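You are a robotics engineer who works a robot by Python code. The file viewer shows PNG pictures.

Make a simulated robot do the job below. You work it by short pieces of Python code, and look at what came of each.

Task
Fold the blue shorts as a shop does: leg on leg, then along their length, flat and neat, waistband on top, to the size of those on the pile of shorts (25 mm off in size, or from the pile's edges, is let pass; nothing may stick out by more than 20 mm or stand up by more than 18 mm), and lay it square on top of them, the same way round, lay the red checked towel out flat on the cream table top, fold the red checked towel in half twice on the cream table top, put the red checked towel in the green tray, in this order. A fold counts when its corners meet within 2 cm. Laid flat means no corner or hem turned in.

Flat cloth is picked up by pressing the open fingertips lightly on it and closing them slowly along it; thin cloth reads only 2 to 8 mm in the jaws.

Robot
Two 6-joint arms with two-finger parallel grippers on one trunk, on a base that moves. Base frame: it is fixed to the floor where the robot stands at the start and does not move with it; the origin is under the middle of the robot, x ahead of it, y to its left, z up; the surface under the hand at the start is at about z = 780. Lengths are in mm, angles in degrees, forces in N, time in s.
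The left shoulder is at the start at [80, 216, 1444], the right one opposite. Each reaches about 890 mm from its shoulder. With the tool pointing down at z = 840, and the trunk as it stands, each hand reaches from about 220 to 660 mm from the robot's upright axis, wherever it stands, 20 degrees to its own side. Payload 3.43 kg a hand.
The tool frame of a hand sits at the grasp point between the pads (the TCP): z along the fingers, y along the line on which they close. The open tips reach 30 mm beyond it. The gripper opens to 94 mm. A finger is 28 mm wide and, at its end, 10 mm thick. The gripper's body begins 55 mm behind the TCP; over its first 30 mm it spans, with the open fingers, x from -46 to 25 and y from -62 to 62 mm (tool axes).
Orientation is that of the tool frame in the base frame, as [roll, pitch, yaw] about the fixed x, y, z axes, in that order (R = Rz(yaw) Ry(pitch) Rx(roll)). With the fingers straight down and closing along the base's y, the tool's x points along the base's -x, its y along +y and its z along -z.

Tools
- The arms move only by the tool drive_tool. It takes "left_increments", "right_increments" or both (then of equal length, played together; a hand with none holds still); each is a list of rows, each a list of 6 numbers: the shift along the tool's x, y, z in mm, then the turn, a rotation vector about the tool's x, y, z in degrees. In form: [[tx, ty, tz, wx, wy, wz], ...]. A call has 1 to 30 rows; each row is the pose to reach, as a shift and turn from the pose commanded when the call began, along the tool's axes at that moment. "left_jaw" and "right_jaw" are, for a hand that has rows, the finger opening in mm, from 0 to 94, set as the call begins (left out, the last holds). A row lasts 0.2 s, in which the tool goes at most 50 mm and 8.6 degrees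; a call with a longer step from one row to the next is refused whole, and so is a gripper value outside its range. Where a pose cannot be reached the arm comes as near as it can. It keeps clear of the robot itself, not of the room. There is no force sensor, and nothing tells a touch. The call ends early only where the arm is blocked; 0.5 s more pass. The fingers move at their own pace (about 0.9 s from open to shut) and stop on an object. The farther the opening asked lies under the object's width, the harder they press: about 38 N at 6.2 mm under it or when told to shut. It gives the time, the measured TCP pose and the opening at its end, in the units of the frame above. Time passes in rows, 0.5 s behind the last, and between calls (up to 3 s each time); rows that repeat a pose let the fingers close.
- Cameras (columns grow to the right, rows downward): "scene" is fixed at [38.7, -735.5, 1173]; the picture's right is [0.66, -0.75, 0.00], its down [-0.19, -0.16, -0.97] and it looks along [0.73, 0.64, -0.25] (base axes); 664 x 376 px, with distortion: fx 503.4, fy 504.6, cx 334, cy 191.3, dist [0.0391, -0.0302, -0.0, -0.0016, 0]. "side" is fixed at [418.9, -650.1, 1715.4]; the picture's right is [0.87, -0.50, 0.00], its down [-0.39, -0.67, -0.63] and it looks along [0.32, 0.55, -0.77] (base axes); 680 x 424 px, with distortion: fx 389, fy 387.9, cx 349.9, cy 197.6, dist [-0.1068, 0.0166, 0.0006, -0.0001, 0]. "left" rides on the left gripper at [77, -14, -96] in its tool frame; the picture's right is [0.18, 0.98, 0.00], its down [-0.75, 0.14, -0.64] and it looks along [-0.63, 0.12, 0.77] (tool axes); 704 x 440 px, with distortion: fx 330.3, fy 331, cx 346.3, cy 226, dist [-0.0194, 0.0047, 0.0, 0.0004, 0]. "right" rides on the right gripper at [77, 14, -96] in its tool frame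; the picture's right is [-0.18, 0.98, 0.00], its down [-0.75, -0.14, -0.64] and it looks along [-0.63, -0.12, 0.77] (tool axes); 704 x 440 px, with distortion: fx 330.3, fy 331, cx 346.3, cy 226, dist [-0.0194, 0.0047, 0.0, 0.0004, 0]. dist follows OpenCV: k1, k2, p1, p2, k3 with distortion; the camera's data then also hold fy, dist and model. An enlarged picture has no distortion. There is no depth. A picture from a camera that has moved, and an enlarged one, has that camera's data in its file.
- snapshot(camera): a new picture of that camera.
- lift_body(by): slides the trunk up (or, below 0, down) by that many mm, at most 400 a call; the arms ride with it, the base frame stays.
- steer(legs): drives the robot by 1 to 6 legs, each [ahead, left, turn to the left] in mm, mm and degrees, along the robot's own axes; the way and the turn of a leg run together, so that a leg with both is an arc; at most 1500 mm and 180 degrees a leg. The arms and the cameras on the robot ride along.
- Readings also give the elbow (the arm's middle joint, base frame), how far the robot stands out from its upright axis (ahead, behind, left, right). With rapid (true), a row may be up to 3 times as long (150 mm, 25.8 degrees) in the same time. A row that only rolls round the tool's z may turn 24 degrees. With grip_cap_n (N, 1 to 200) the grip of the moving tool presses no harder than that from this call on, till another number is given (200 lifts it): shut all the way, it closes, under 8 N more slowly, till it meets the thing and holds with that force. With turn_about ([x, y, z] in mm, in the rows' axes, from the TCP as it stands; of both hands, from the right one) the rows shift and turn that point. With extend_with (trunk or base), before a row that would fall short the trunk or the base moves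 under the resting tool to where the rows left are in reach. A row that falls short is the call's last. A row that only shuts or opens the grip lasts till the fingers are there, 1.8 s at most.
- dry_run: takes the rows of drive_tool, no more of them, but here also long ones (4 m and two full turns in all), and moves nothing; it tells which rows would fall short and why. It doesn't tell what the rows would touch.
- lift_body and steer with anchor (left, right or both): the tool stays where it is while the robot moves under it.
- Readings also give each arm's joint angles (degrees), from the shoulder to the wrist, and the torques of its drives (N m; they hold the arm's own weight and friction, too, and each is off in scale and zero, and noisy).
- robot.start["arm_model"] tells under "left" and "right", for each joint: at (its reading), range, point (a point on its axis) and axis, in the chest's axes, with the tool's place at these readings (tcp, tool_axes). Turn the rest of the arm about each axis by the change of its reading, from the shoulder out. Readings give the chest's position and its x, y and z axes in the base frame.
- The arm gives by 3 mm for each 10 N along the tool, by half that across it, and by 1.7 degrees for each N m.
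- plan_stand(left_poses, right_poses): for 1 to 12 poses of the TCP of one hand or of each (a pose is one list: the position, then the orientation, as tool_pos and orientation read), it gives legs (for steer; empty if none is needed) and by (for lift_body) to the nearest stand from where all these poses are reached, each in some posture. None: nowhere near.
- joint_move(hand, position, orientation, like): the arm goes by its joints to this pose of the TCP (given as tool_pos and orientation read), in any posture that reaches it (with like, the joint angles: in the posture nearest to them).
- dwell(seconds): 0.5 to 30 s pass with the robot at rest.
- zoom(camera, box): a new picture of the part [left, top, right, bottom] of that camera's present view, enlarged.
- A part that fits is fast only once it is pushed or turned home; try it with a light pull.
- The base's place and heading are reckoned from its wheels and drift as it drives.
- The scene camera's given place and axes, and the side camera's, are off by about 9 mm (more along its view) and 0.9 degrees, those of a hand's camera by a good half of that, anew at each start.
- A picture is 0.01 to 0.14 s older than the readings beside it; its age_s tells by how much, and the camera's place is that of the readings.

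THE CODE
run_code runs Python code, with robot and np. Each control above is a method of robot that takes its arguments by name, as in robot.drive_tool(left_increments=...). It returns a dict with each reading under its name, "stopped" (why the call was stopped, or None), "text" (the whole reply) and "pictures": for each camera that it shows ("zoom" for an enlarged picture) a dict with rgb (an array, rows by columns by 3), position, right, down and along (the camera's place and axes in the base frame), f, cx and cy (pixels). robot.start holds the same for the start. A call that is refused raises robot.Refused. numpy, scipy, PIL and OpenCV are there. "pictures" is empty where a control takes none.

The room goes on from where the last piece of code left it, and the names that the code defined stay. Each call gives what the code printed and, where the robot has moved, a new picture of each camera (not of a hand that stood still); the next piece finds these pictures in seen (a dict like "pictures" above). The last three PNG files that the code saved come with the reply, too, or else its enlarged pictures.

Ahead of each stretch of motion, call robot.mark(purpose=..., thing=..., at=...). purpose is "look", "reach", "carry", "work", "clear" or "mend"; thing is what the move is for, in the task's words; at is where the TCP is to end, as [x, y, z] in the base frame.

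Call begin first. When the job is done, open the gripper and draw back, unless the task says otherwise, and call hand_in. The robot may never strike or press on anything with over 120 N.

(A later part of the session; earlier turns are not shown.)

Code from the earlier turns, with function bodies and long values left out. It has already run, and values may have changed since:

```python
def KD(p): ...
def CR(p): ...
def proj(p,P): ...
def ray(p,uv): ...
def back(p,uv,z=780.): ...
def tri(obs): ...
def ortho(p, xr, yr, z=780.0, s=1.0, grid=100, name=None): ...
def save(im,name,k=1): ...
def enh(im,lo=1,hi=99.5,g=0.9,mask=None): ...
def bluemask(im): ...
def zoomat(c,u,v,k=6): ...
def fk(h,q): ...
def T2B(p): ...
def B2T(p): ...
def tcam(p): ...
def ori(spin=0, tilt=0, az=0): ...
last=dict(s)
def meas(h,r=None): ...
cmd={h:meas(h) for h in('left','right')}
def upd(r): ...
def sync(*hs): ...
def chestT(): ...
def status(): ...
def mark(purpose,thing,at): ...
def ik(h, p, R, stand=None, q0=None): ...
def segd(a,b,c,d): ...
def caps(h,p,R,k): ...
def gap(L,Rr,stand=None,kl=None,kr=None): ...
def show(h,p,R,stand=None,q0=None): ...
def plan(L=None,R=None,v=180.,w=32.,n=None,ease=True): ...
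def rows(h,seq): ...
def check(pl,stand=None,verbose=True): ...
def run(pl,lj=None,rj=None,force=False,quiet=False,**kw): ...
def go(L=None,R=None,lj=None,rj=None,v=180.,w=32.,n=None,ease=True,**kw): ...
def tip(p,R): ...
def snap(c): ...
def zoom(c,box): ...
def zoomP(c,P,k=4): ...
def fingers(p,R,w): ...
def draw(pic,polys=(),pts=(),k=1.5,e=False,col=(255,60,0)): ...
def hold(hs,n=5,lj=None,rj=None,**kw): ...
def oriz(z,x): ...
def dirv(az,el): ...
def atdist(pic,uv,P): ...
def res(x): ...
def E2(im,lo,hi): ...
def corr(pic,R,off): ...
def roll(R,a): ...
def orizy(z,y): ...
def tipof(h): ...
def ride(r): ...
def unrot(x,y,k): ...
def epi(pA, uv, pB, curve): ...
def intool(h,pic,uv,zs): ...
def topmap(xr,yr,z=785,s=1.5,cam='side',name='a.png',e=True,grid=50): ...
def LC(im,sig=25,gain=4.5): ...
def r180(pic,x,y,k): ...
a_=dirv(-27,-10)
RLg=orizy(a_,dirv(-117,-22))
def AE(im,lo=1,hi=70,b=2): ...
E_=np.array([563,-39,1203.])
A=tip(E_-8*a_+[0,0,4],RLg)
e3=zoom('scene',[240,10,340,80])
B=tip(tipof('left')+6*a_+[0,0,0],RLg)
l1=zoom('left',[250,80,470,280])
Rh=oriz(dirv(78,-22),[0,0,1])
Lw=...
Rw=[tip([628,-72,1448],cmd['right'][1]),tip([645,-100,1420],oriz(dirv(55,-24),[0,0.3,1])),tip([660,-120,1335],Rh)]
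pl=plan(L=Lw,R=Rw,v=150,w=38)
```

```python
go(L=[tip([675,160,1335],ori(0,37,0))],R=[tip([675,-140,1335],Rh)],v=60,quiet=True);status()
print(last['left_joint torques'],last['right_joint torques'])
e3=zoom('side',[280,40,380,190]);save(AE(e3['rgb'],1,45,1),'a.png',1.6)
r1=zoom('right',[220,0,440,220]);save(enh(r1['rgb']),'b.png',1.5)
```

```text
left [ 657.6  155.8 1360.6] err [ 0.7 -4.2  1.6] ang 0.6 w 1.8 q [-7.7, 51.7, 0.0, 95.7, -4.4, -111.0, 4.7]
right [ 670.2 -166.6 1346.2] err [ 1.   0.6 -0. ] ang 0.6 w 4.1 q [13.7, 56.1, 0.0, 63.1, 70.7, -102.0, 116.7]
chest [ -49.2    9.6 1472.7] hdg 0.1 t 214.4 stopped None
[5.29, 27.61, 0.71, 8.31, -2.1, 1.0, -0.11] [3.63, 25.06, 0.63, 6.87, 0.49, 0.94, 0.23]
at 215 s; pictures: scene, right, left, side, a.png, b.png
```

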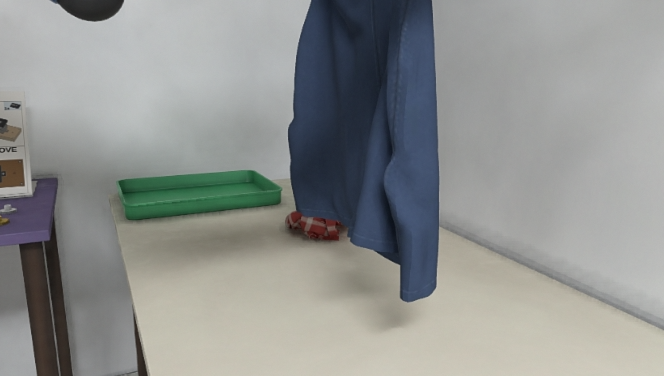

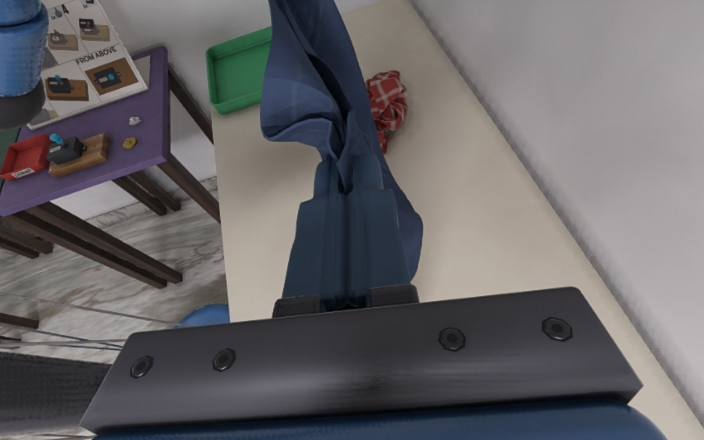

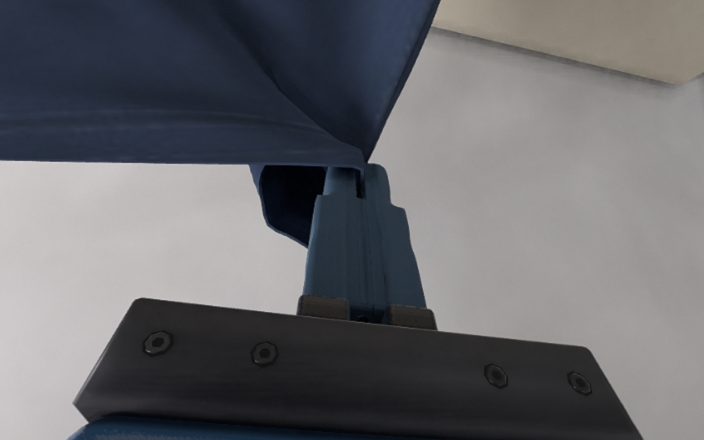

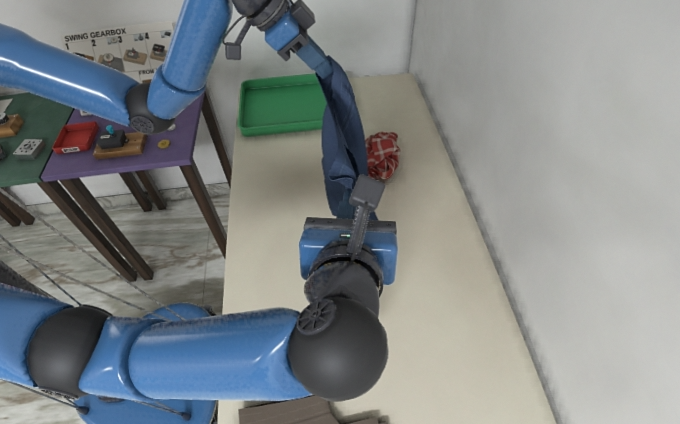

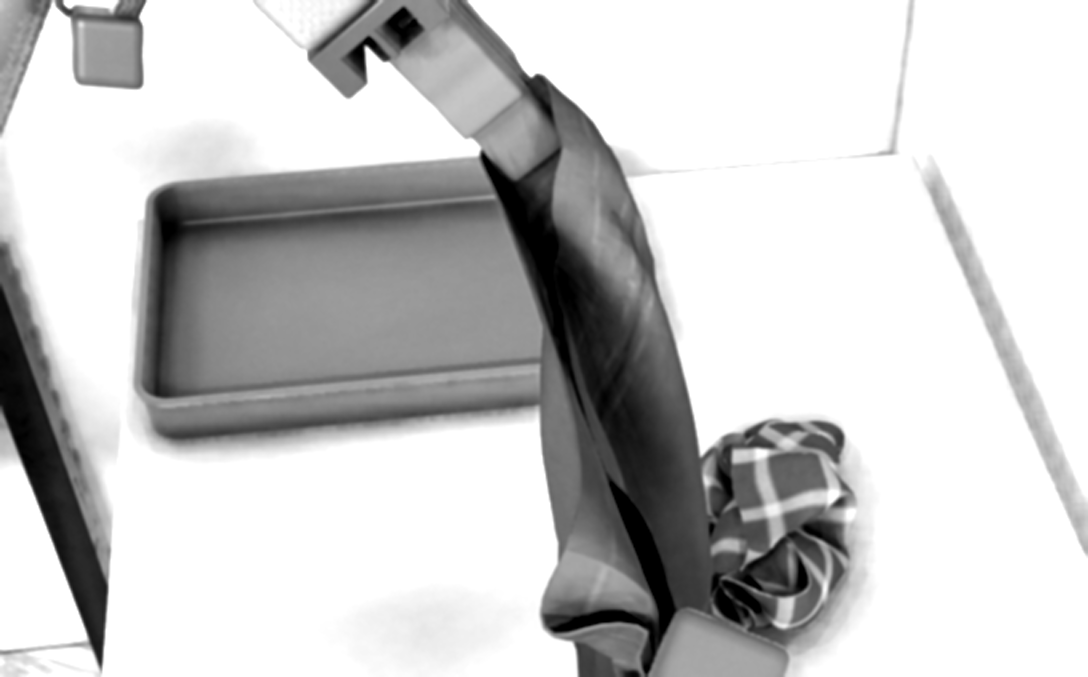

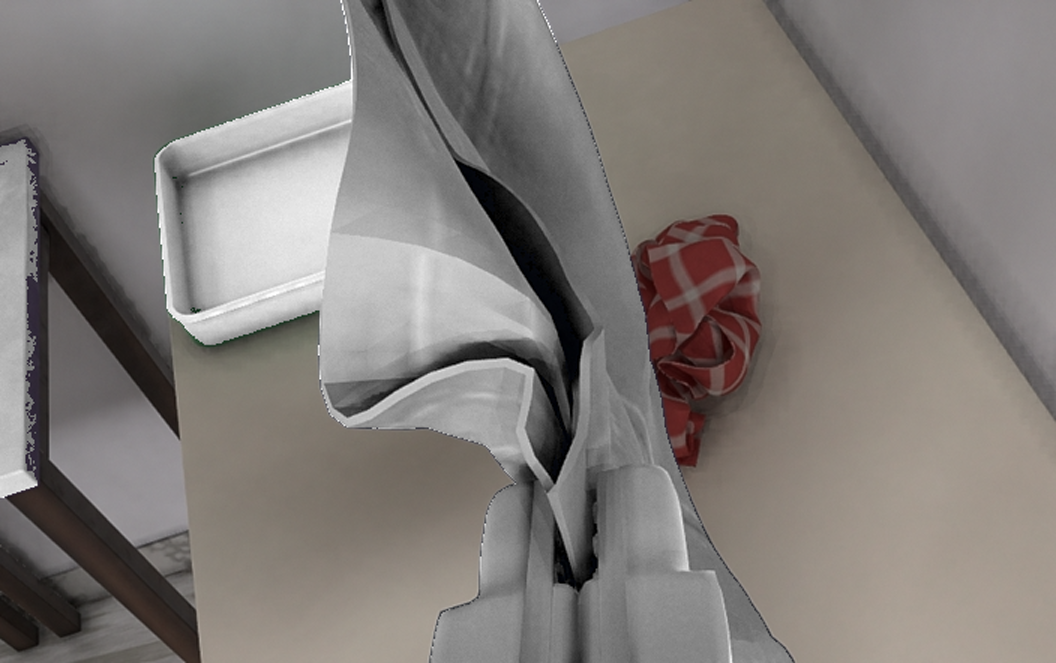

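```python
pl=plan(R=[tip([675,-168,1335],Rh)],v=25,ease=False);pl['right']=[cmd['right']]*3+pl['right']
mark('mend','blue shorts',pl['right'][-1][0])
run(pl,rj=0,grip_cap_n=7,quiet=True);status()
print(last['left_joint torques'],last['right_joint torques'])
r1=zoom('right',[220,0,440,220]);save(enh(r1['rgb']),'b.png',1.5)
```

```text
left [ 658.5  157.3 1359.6] err [ 1.6 -2.7  0.6] ang 0.5 w 1.8 q [-7.7, 51.7, 0.0, 95.7, -4.8, -111.1, 4.4]
right [ 671.6 -196.7 1343.8] err [ 2.4 -1.5 -2.4] ang 0.5 w 3.6 q [16.5, 57.4, 0.0, 60.2, 71.7, -103.5, 114.6]
chest [ -49.1    9.5 1472.7] hdg 0.1 t 218.0 stopped None
[0.79, 29.1, 0.28, 8.43, -0.36, 1.17, 0.01] [0.15, 24.32, 0.5, 6.77, 1.05, 0.52, 0.23]
at 219 s; pictures: scene, right, side, b.png
```

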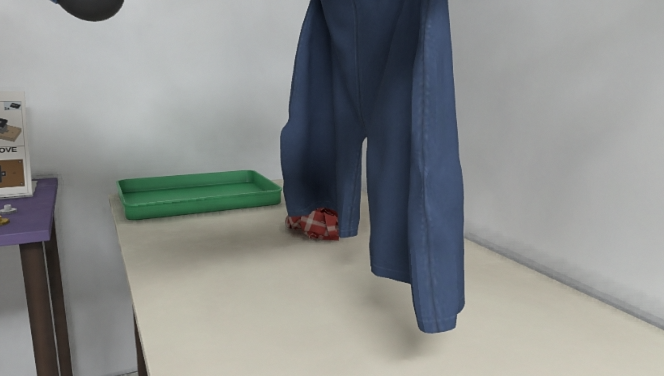

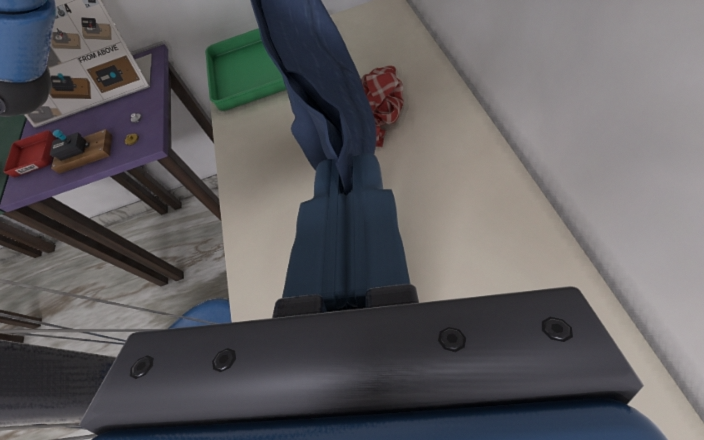

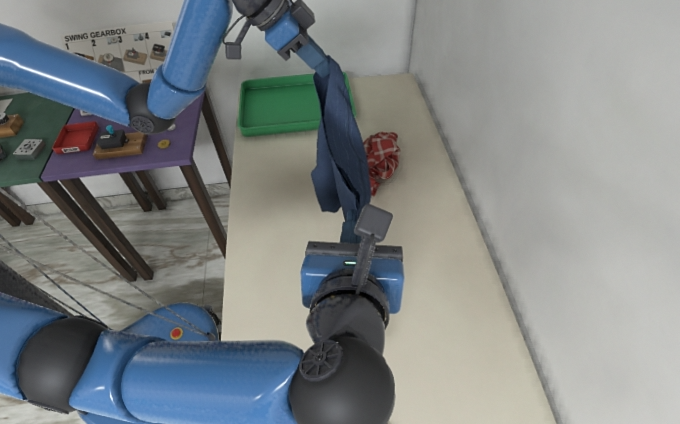

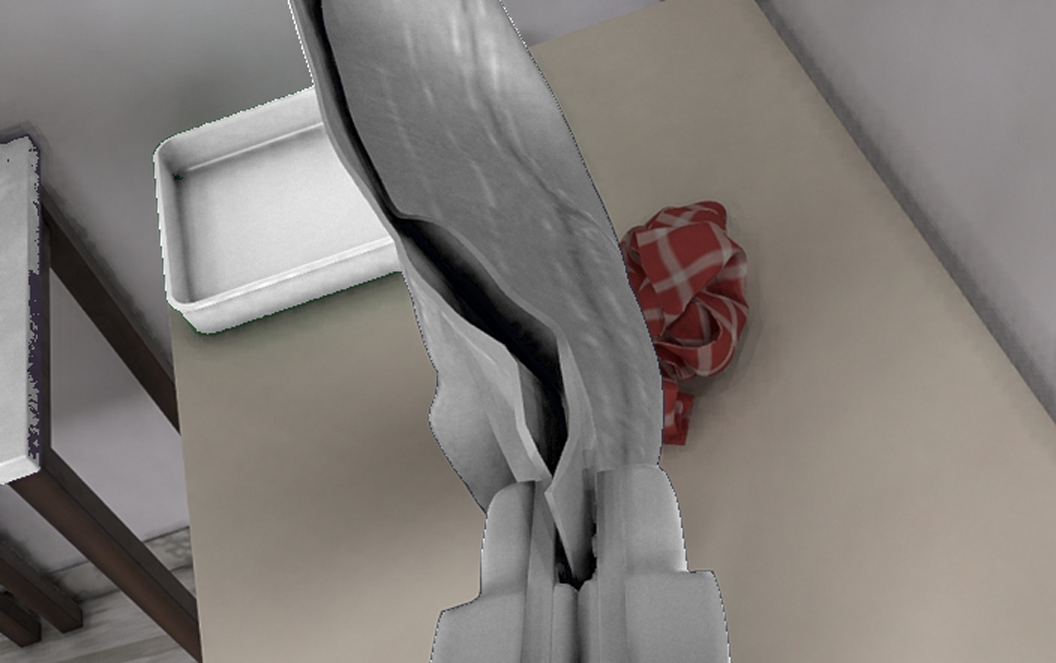

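```python
pl=plan(L=[tip([690,185,1335],ori(0,37,0))],R=[tip([690,-172,1335],Rh)],v=50)
for h in pl: pl[h]=[cmd[h]]*2+pl[h]
mark('work','blue shorts',pl['right'][-1][0])
run(pl,rj=0,grip_cap_n=200,quiet=True);status()
print(last['left_joint torques'],last['right_joint torques'])
r1=zoom('right',[220,0,440,220]);save(enh(r1['rgb']),'b.png',1.5)
e3=zoom('side',[290,40,400,230]);save(AE(e3['rgb'],1,45,1),'a.png',1.6)
e4=zoom('scene',[260,0,520,350]);save(enh(e4['rgb']),'c.png',1.6)
```

```text
left [ 673.   179.4 1358.5] err [ 1.1 -5.6 -0.5] ang 1.0 w 1.9 q [-4.8, 53.0, 0.0, 92.5, -2.1, -108.9, 3.2]
right [ 685.3 -195.2 1344.4] err [ 1.1  4.  -1.8] ang 0.3 w 3.2 q [16.0, 60.7, 0.0, 53.2, 70.8, -102.3, 111.1]
chest [ -49.2    9.6 1472.7] hdg 0.1 t 220.8 stopped None
[9.73, 28.45, 1.1, 7.79, -3.87, 0.9, -0.17] [6.83, 25.96, 0.83, 7.79, 0.26, 0.95, 0.31]
at 222 s; pictures: scene, right, left, side, b.png, a.png, c.png
```

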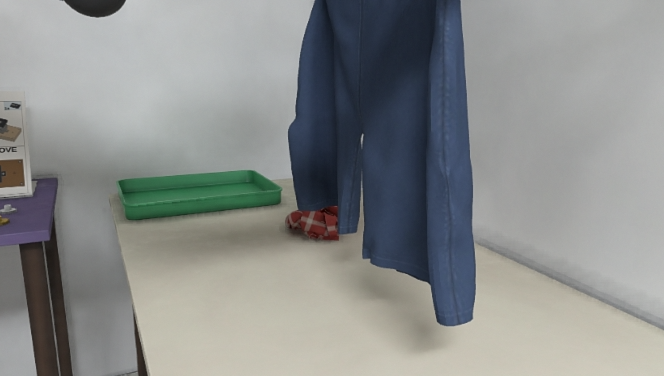

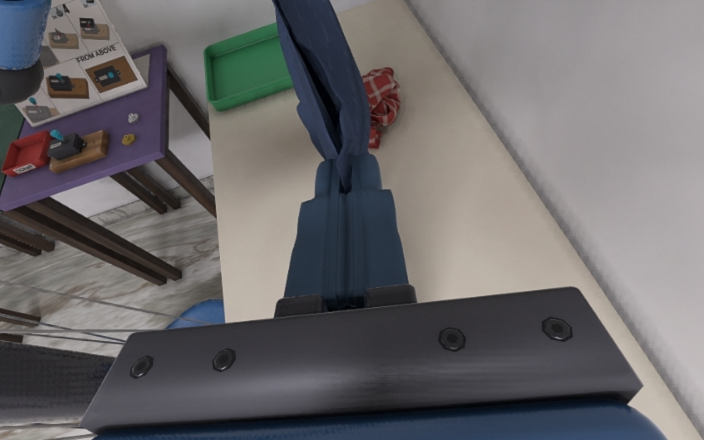

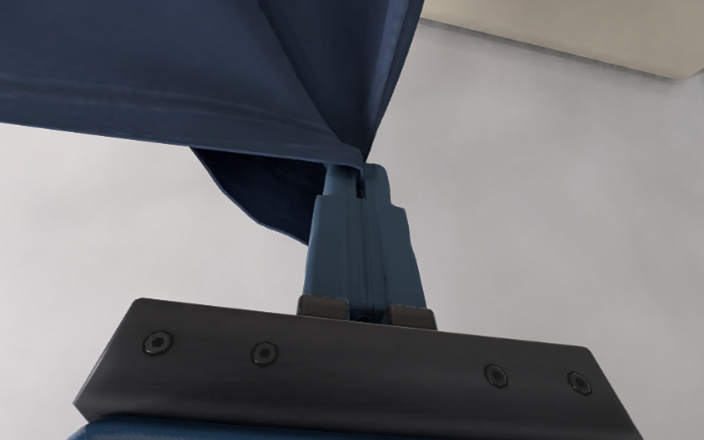

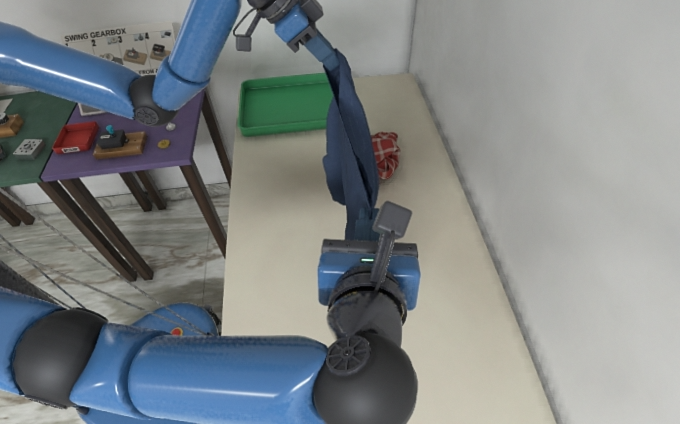

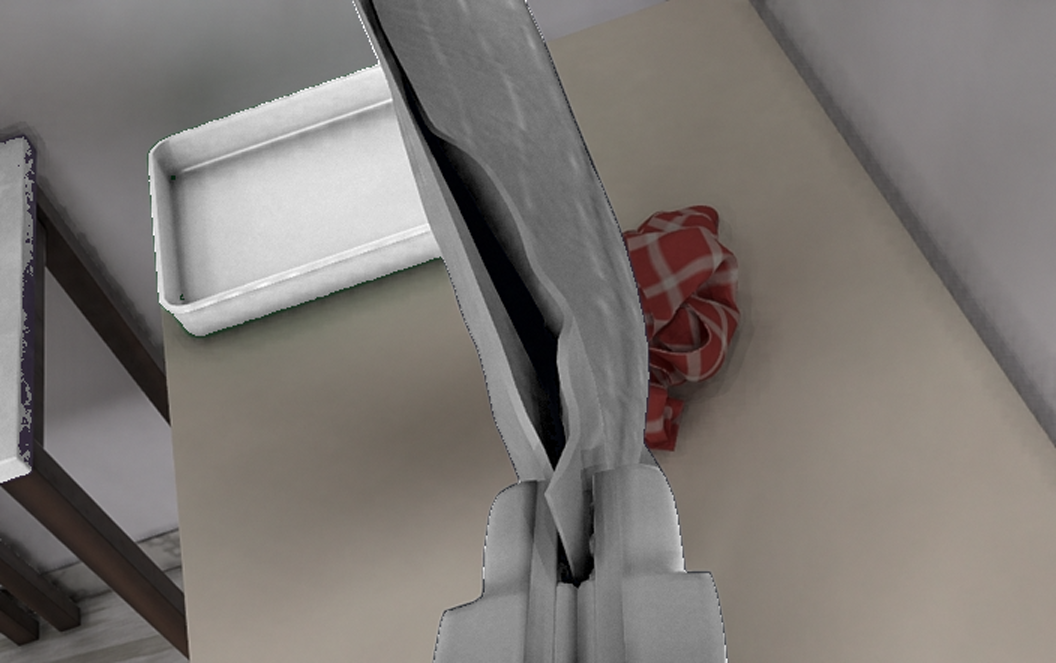

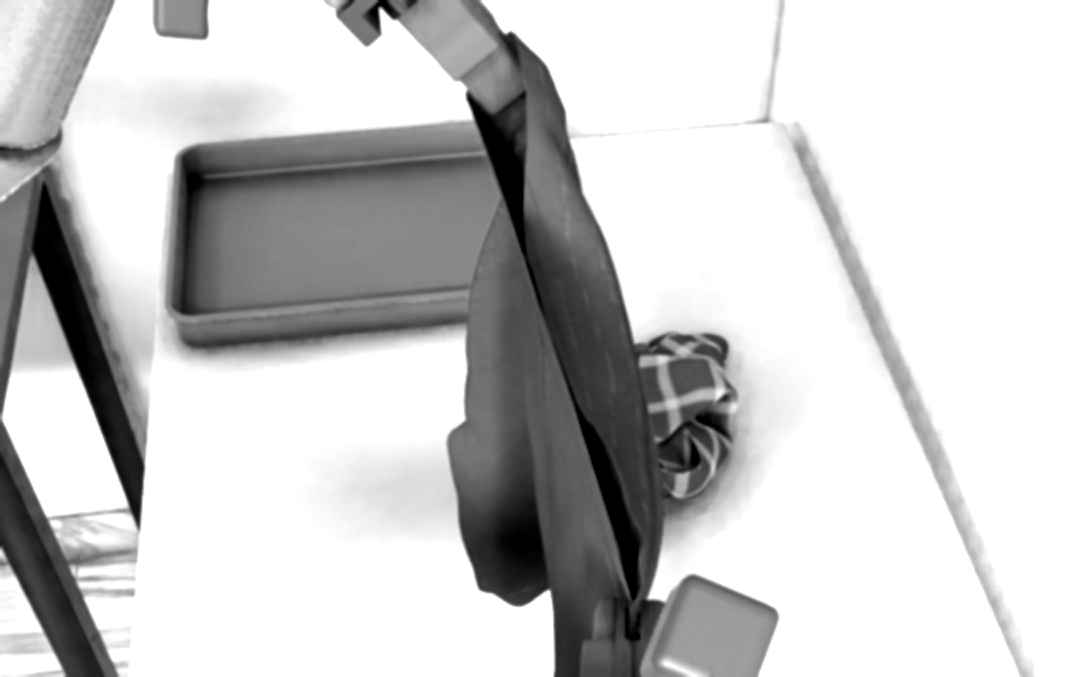

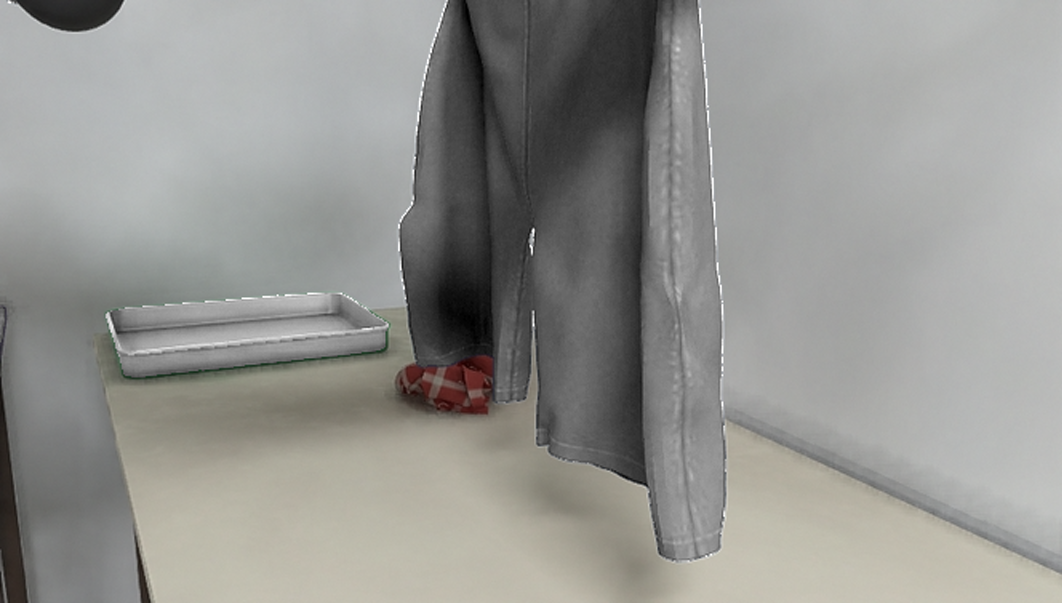

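```python
farS=np.array([(512,40),(525,100),(526,250),(550,340),(585,420),(603,445),(622,500),(638,560),(638,595)])/1.6
nearS=np.array([(470,97),(505,200),(540,310),(575,410),(600,500),(628,595)])/1.6
for xy in[(378,0),(405,70),(432,125),(485,160),(525,230),(565,310),(565,420)]: print('far',xy,epi(r1,np.array(xy)/1.5,e3,farS))
for xy in[(368,0),(420,120),(470,240),(520,360),(550,450)]: print('near',xy,epi(r1,np.array(xy)/1.5,e3,nearS))
```

```text
far (378, 0) (array([ 691.,   47., 1307.]), np.float64(0.1))
far (405, 70) (array([ 689., -181., 1410.]), np.float64(0.2))
far (432, 125) (array([ 689., -184., 1407.]), np.float64(0.2))
far (485, 160) (array([ 726.,  328., 1068.]), np.float64(0.1))
far (525, 230) (array([752., 481., 897.]), np.float64(0.0))
far (565, 310) (array([ 702., -133., 1342.]), np.float64(0.1))
far (565, 420) (array([ 693., -187., 1377.]), np.float64(0.1))
near (368, 0) (array([ 688.,    8., 1326.]), np.float64(0.1))
near (420, 120) (array([ 690.,  -93., 1354.]), np.float64(0.2))
near (470, 240) (array([ 691., -131., 1358.]), np.float64(0.2))
near (520, 360) (array([ 692., -162., 1363.]), np.float64(0.1))
near (550, 450) (array([ 691., -179., 1364.]), np.float64(2.6))
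at 222 s; pictures: none, as the robot has not moved
```

```python
st=(100,10,1473,0)
prof=[(895,1290,50,ori(-105,68,52)),(850,1240,48,ori(-92,64,56)),(660,1050,38,ori(-50,48,70)),(490,880,28,ori(-18,36,84)),(440,822,25,ori(-5,32,90)),(403,795,23,ori(0,30,90))]
Lw=[tip([u,187,z],ori(-8,t,-4)) for u,z,t,_ in prof]
off=[(0,-12),(2,-12),(9,-9),(13,-4),(15,-2),(15,-3)]
Rw=[tip([u+o[0],-162,z+o[1]],R_) for (u,z,t,R_),o in zip(prof,off)]
for a_,b_ in zip(Lw,Rw): show('left',*a_,st);show('right',*b_,st)
```

```text
left [ 872.  189. 1309.] q [ -3.  45.   0.  89.   1. -84.  -5.] margin 31(j6) D 537 elbow z 1245 OK
right [ 878. -184. 1289.] q [ 12.  48.   0.  68.  58. -79. 102.] margin 36(j6) D 605 elbow z 1258 OK
left [ 828.  189. 1260.] q [ -3.  36.   0.  98.   1. -86.  -5.] margin 29(j6) D 503 elbow z 1202 OK
right [ 837. -184. 1241.] q [ 13.  41.   0.  74.  58. -85.  90.] margin 30(j6) D 587 elbow z 1226 OK
left [ 642.  188. 1074.] q [ -5.   1.   0. 119.  -1. -81.  -3.] margin 28(j4) D 413 elbow z 1111 OK
right [ 661. -183. 1061.] q [ 16.  16.   0.  93.  49. -99.  47.] margin 16(j6) D 524 elbow z 1134 OK
left [476. 188. 906.] q [ -9. -24.   0. 114.  -3. -62.   1.] margin 33(j4) D 436 elbow z 1127 OK
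right [ 501. -180.  900.] q [ 17.  -5.   0.  94.  35. -96.   3.] margin 19(j6) D 520 elbow z 1109 OK
left [427. 188. 849.] q [-11. -28.   0. 106.  -4. -53.   5.] margin 38(j2) D 468 elbow z 1136 OK
right [ 455. -178.  845.] q [ 16.  -9.   0.  89.  31. -90. -14.] margin 25(j6) D 537 elbow z 1109 OK
left [391. 188. 823.] q [-14. -31.   0. 103.  -5. -50.   8.] margin 35(j2) D 481 elbow z 1144 OK
right [ 418. -177.  818.] q [ 17. -13.   0.  89.  29. -86. -22.] margin 29(j6) D 539 elbow z 1112 OK
at 222 s; pictures: none, as the robot has not moved
```

```python
mark('work','blue shorts',Rw[-1][0])
ride(robot.steer(legs=[[150,0,0]]));status()
prof=[(925,1295,50,ori(-105,68,52)),(875,1240,48,ori(-92,64,56)),(675,1050,38,ori(-50,48,70)),(495,880,28,ori(-18,36,84)),(440,822,25,ori(-5,32,90)),(403,795,23,ori(0,30,90))]
Lw=[tip([u,187,z],ori(-8,t,-4)) for u,z,t,_ in prof]
Rw=[tip([u+o[0],-162,z+o[1]],R_) for (u,z,t,R_),o in zip(prof,off)]
pl=plan(L=Lw,R=Rw,v=215,w=40)
if check(pl): run(pl,quiet=True);status()
m1=topmap((330,950),(-340,360))
```

```text
left [ 821.3  179.6 1359.4] err [ 0.5 -5.2  0.7] ang 0.9 w 1.9 q [-4.9, 53.0, 0.0, 92.5, -2.2, -108.9, 3.3]
right [ 833.9 -193.6 1344. ] err [ 1.1  5.8 -2. ] ang 0.3 w 3.2 q [16.0, 60.7, 0.0, 53.2, 70.8, -102.3, 111.1]
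chest [  99.5   10.  1472. ] hdg 0.0 t 225.6 stopped None
left rows 21 margin 13 (j6 row 0) Dmax 571 elbow zmin 1108 dq 9 q end [-14. -31.   0. 103.  -5. -50.   8.]
right rows 21 margin 15 (j6 row 13) Dmax 657 elbow zmin 1108 dq 9 q end [ 17. -13.   0.  89.  29. -86. -22.]
arm gap 259 row 20
left [386.5 176.5 828.2] err [ -4.8 -11.4   5.6] ang 1.2 w 2.2 q [-16.7, -31.7, 0.0, 104.7, -4.6, -50.5, 10.7]
right [ 417.9 -173.4  817.6] err [-0.1  3.6 -0.4] ang 0.5 w 3.1 q [16.8, -13.9, 0.0, 89.1, 28.7, -85.4, -21.3]
chest [ 100.1    9.9 1472. ] hdg 0.0 t 230.8 stopped None
at 231 s; pictures: scene, right, left, side, a.png
```

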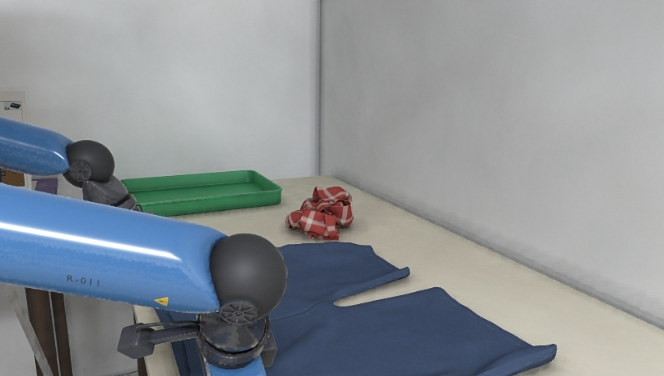

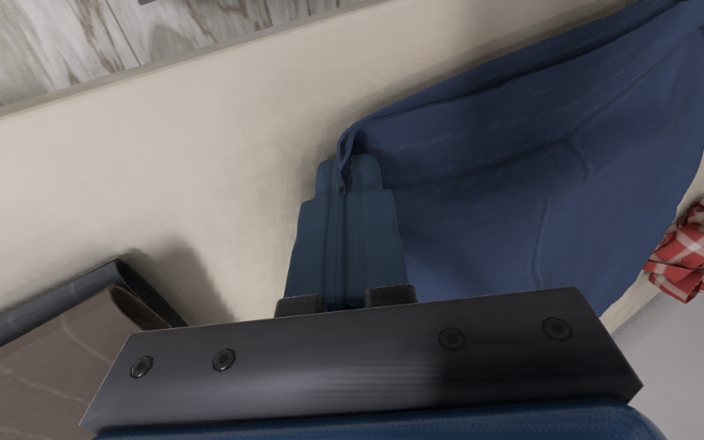

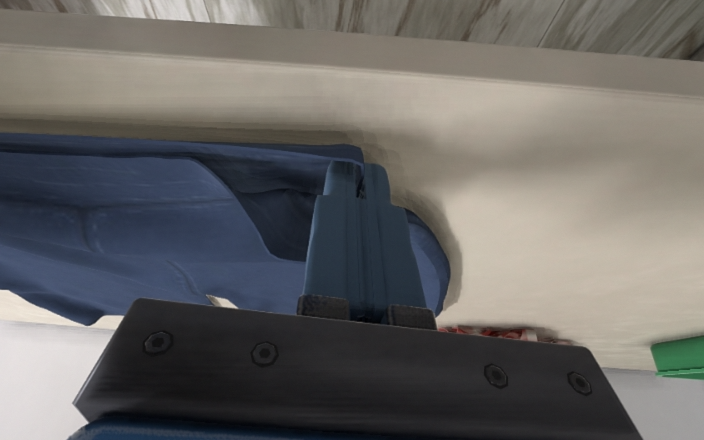

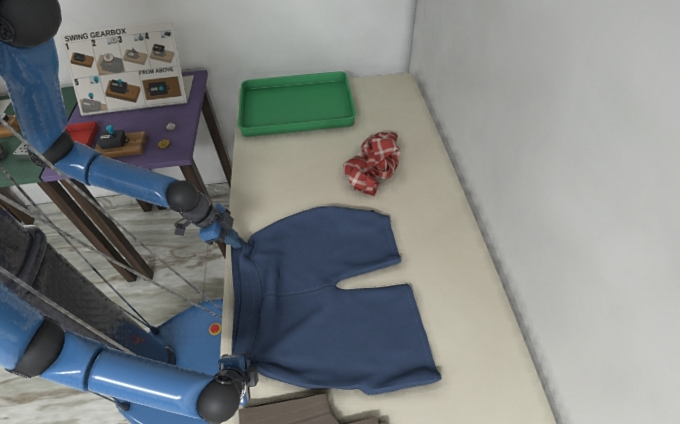

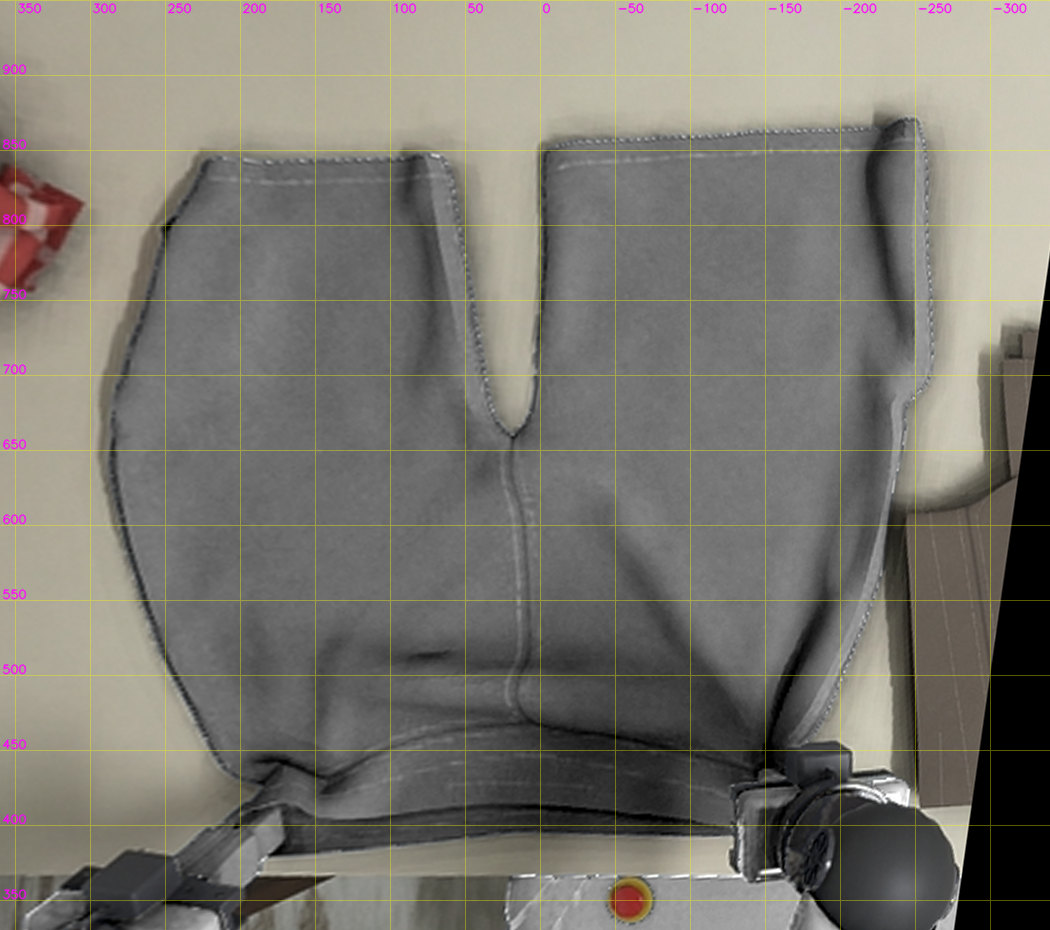

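```python
p,R=cmd['left']
Lw=[(p+[-2,-8,2],R),(p+[-28,-6,24],R),(p+[0,0,100],ori(-5,20,0)),([720,235,930],ori(0,12,0))]
pl=plan(L=Lw,v=190,w=38);pl['left']=[Lw[0]]*2+pl['left']
st=(100,10,1472,0);show('left',*tip([825,225,782],ori(0,25,0)))
if check(pl): mark('reach','blue shorts',Lw[-1][0]);run(pl,lj=26,quiet=True);status()
m1=topmap((330,950),(-340,360))
l1=zoom('left',[200,60,560,290]);save(enh(l1['rgb']),'b.png',1.5)
e4=zoom('scene',[270,225,420,290]);save(enh(e4['rgb']),'c.png',1.5)
```

```text
left [812. 225. 809.] q [ -0.  38.   0.  23.  -0. -36.   0.] margin 21(j4) D 725 elbow z 1209 NO
left rows 16 margin 23 (j4 row 5) Dmax 604 elbow zmin 1108 dq 11 q end [  1.  24.   0.  69.   0. -80.  -1.]
arm gap 251 row 0
left [718.6 224.3 932.9] err [ -1.4 -10.7   2.9] ang 1.0 w 26.1 q [0.0, 23.6, 0.0, 69.2, 0.8, -81.2, -0.5]
right [ 417.3 -175.1  817.5] err [-0.7  1.9 -0.5] ang 0.4 w 3.1 q [17.0, -13.6, 0.0, 89.0, 28.5, -85.9, -21.8]
chest [  99.8   10.1 1472. ] hdg 0.1 t 234.5 stopped None
at 234 s; pictures: scene, left, side, a.png, b.png, c.png
```

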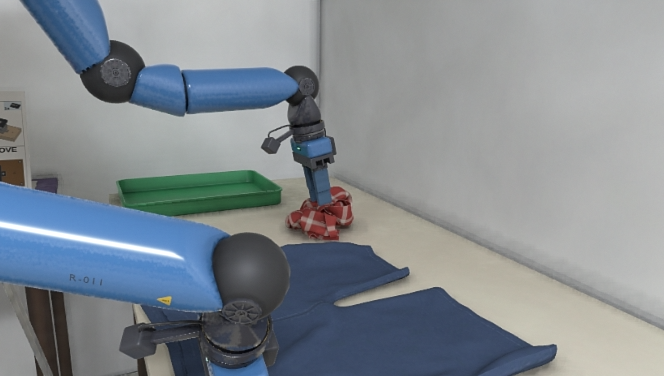

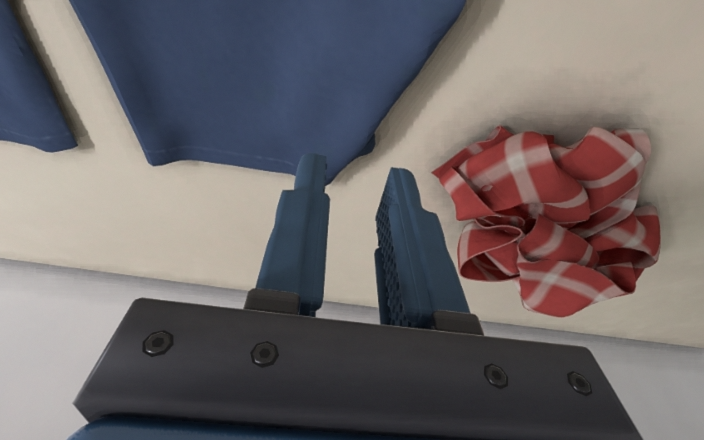

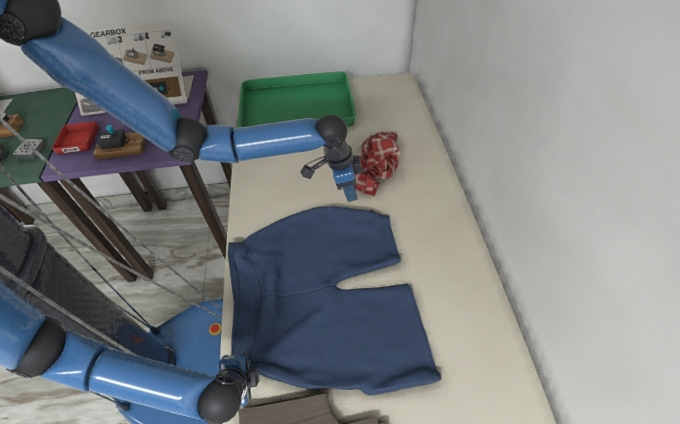

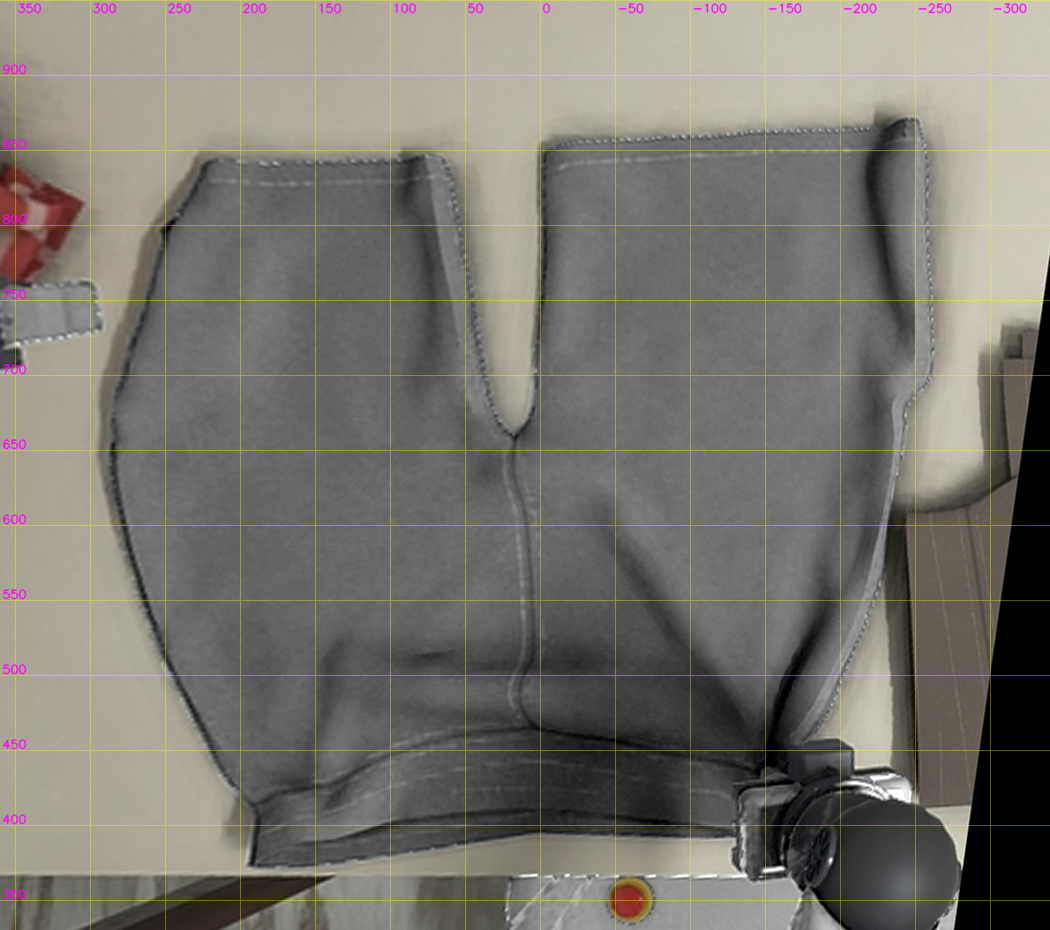

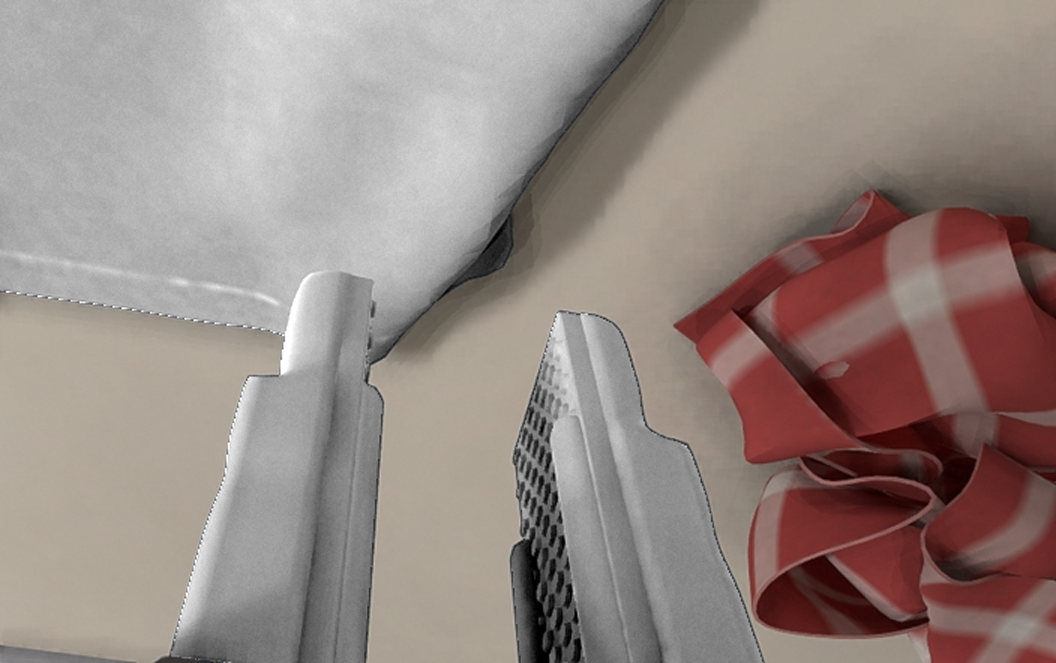

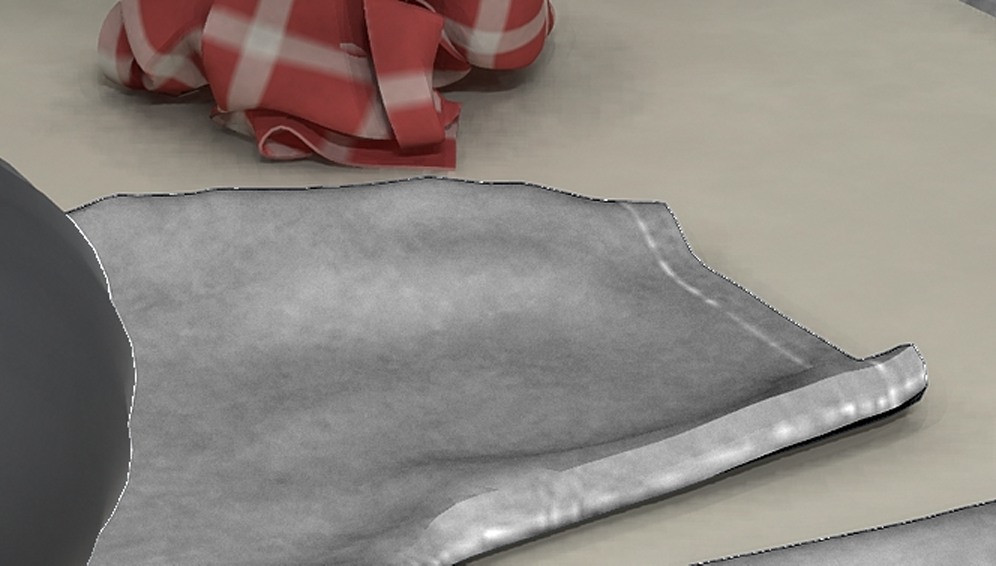

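```python
import inspect
sync('left')
status()
```

```text
left [718.6 224.3 932.9] err [0. 0. 0.] ang 0.0 w 26.1 q [0.0, 23.6, 0.0, 69.2, 0.8, -81.2, -0.5]
right [ 417.3 -175.1  817.5] err [-0.7  1.9 -0.5] ang 0.4 w 3.1 q [17.0, -13.6, 0.0, 89.0, 28.5, -85.9, -21.8]
chest [  99.8   10.1 1472. ] hdg 0.1 t 234.5 stopped None
at 234 s; pictures: none, as the robot has not moved
```

```python
save(snap('side')['rgb'],'a.png',2)
topmap((340,960),(-350,420),z=785,s=1.5,name='b.png',e=False)
topmap((640,920),(120,400),z=785,s=3.5,name='c.png',e=True,grid=25)
```

```text
at 234 s; pictures: a.png, b.png, c.png
```

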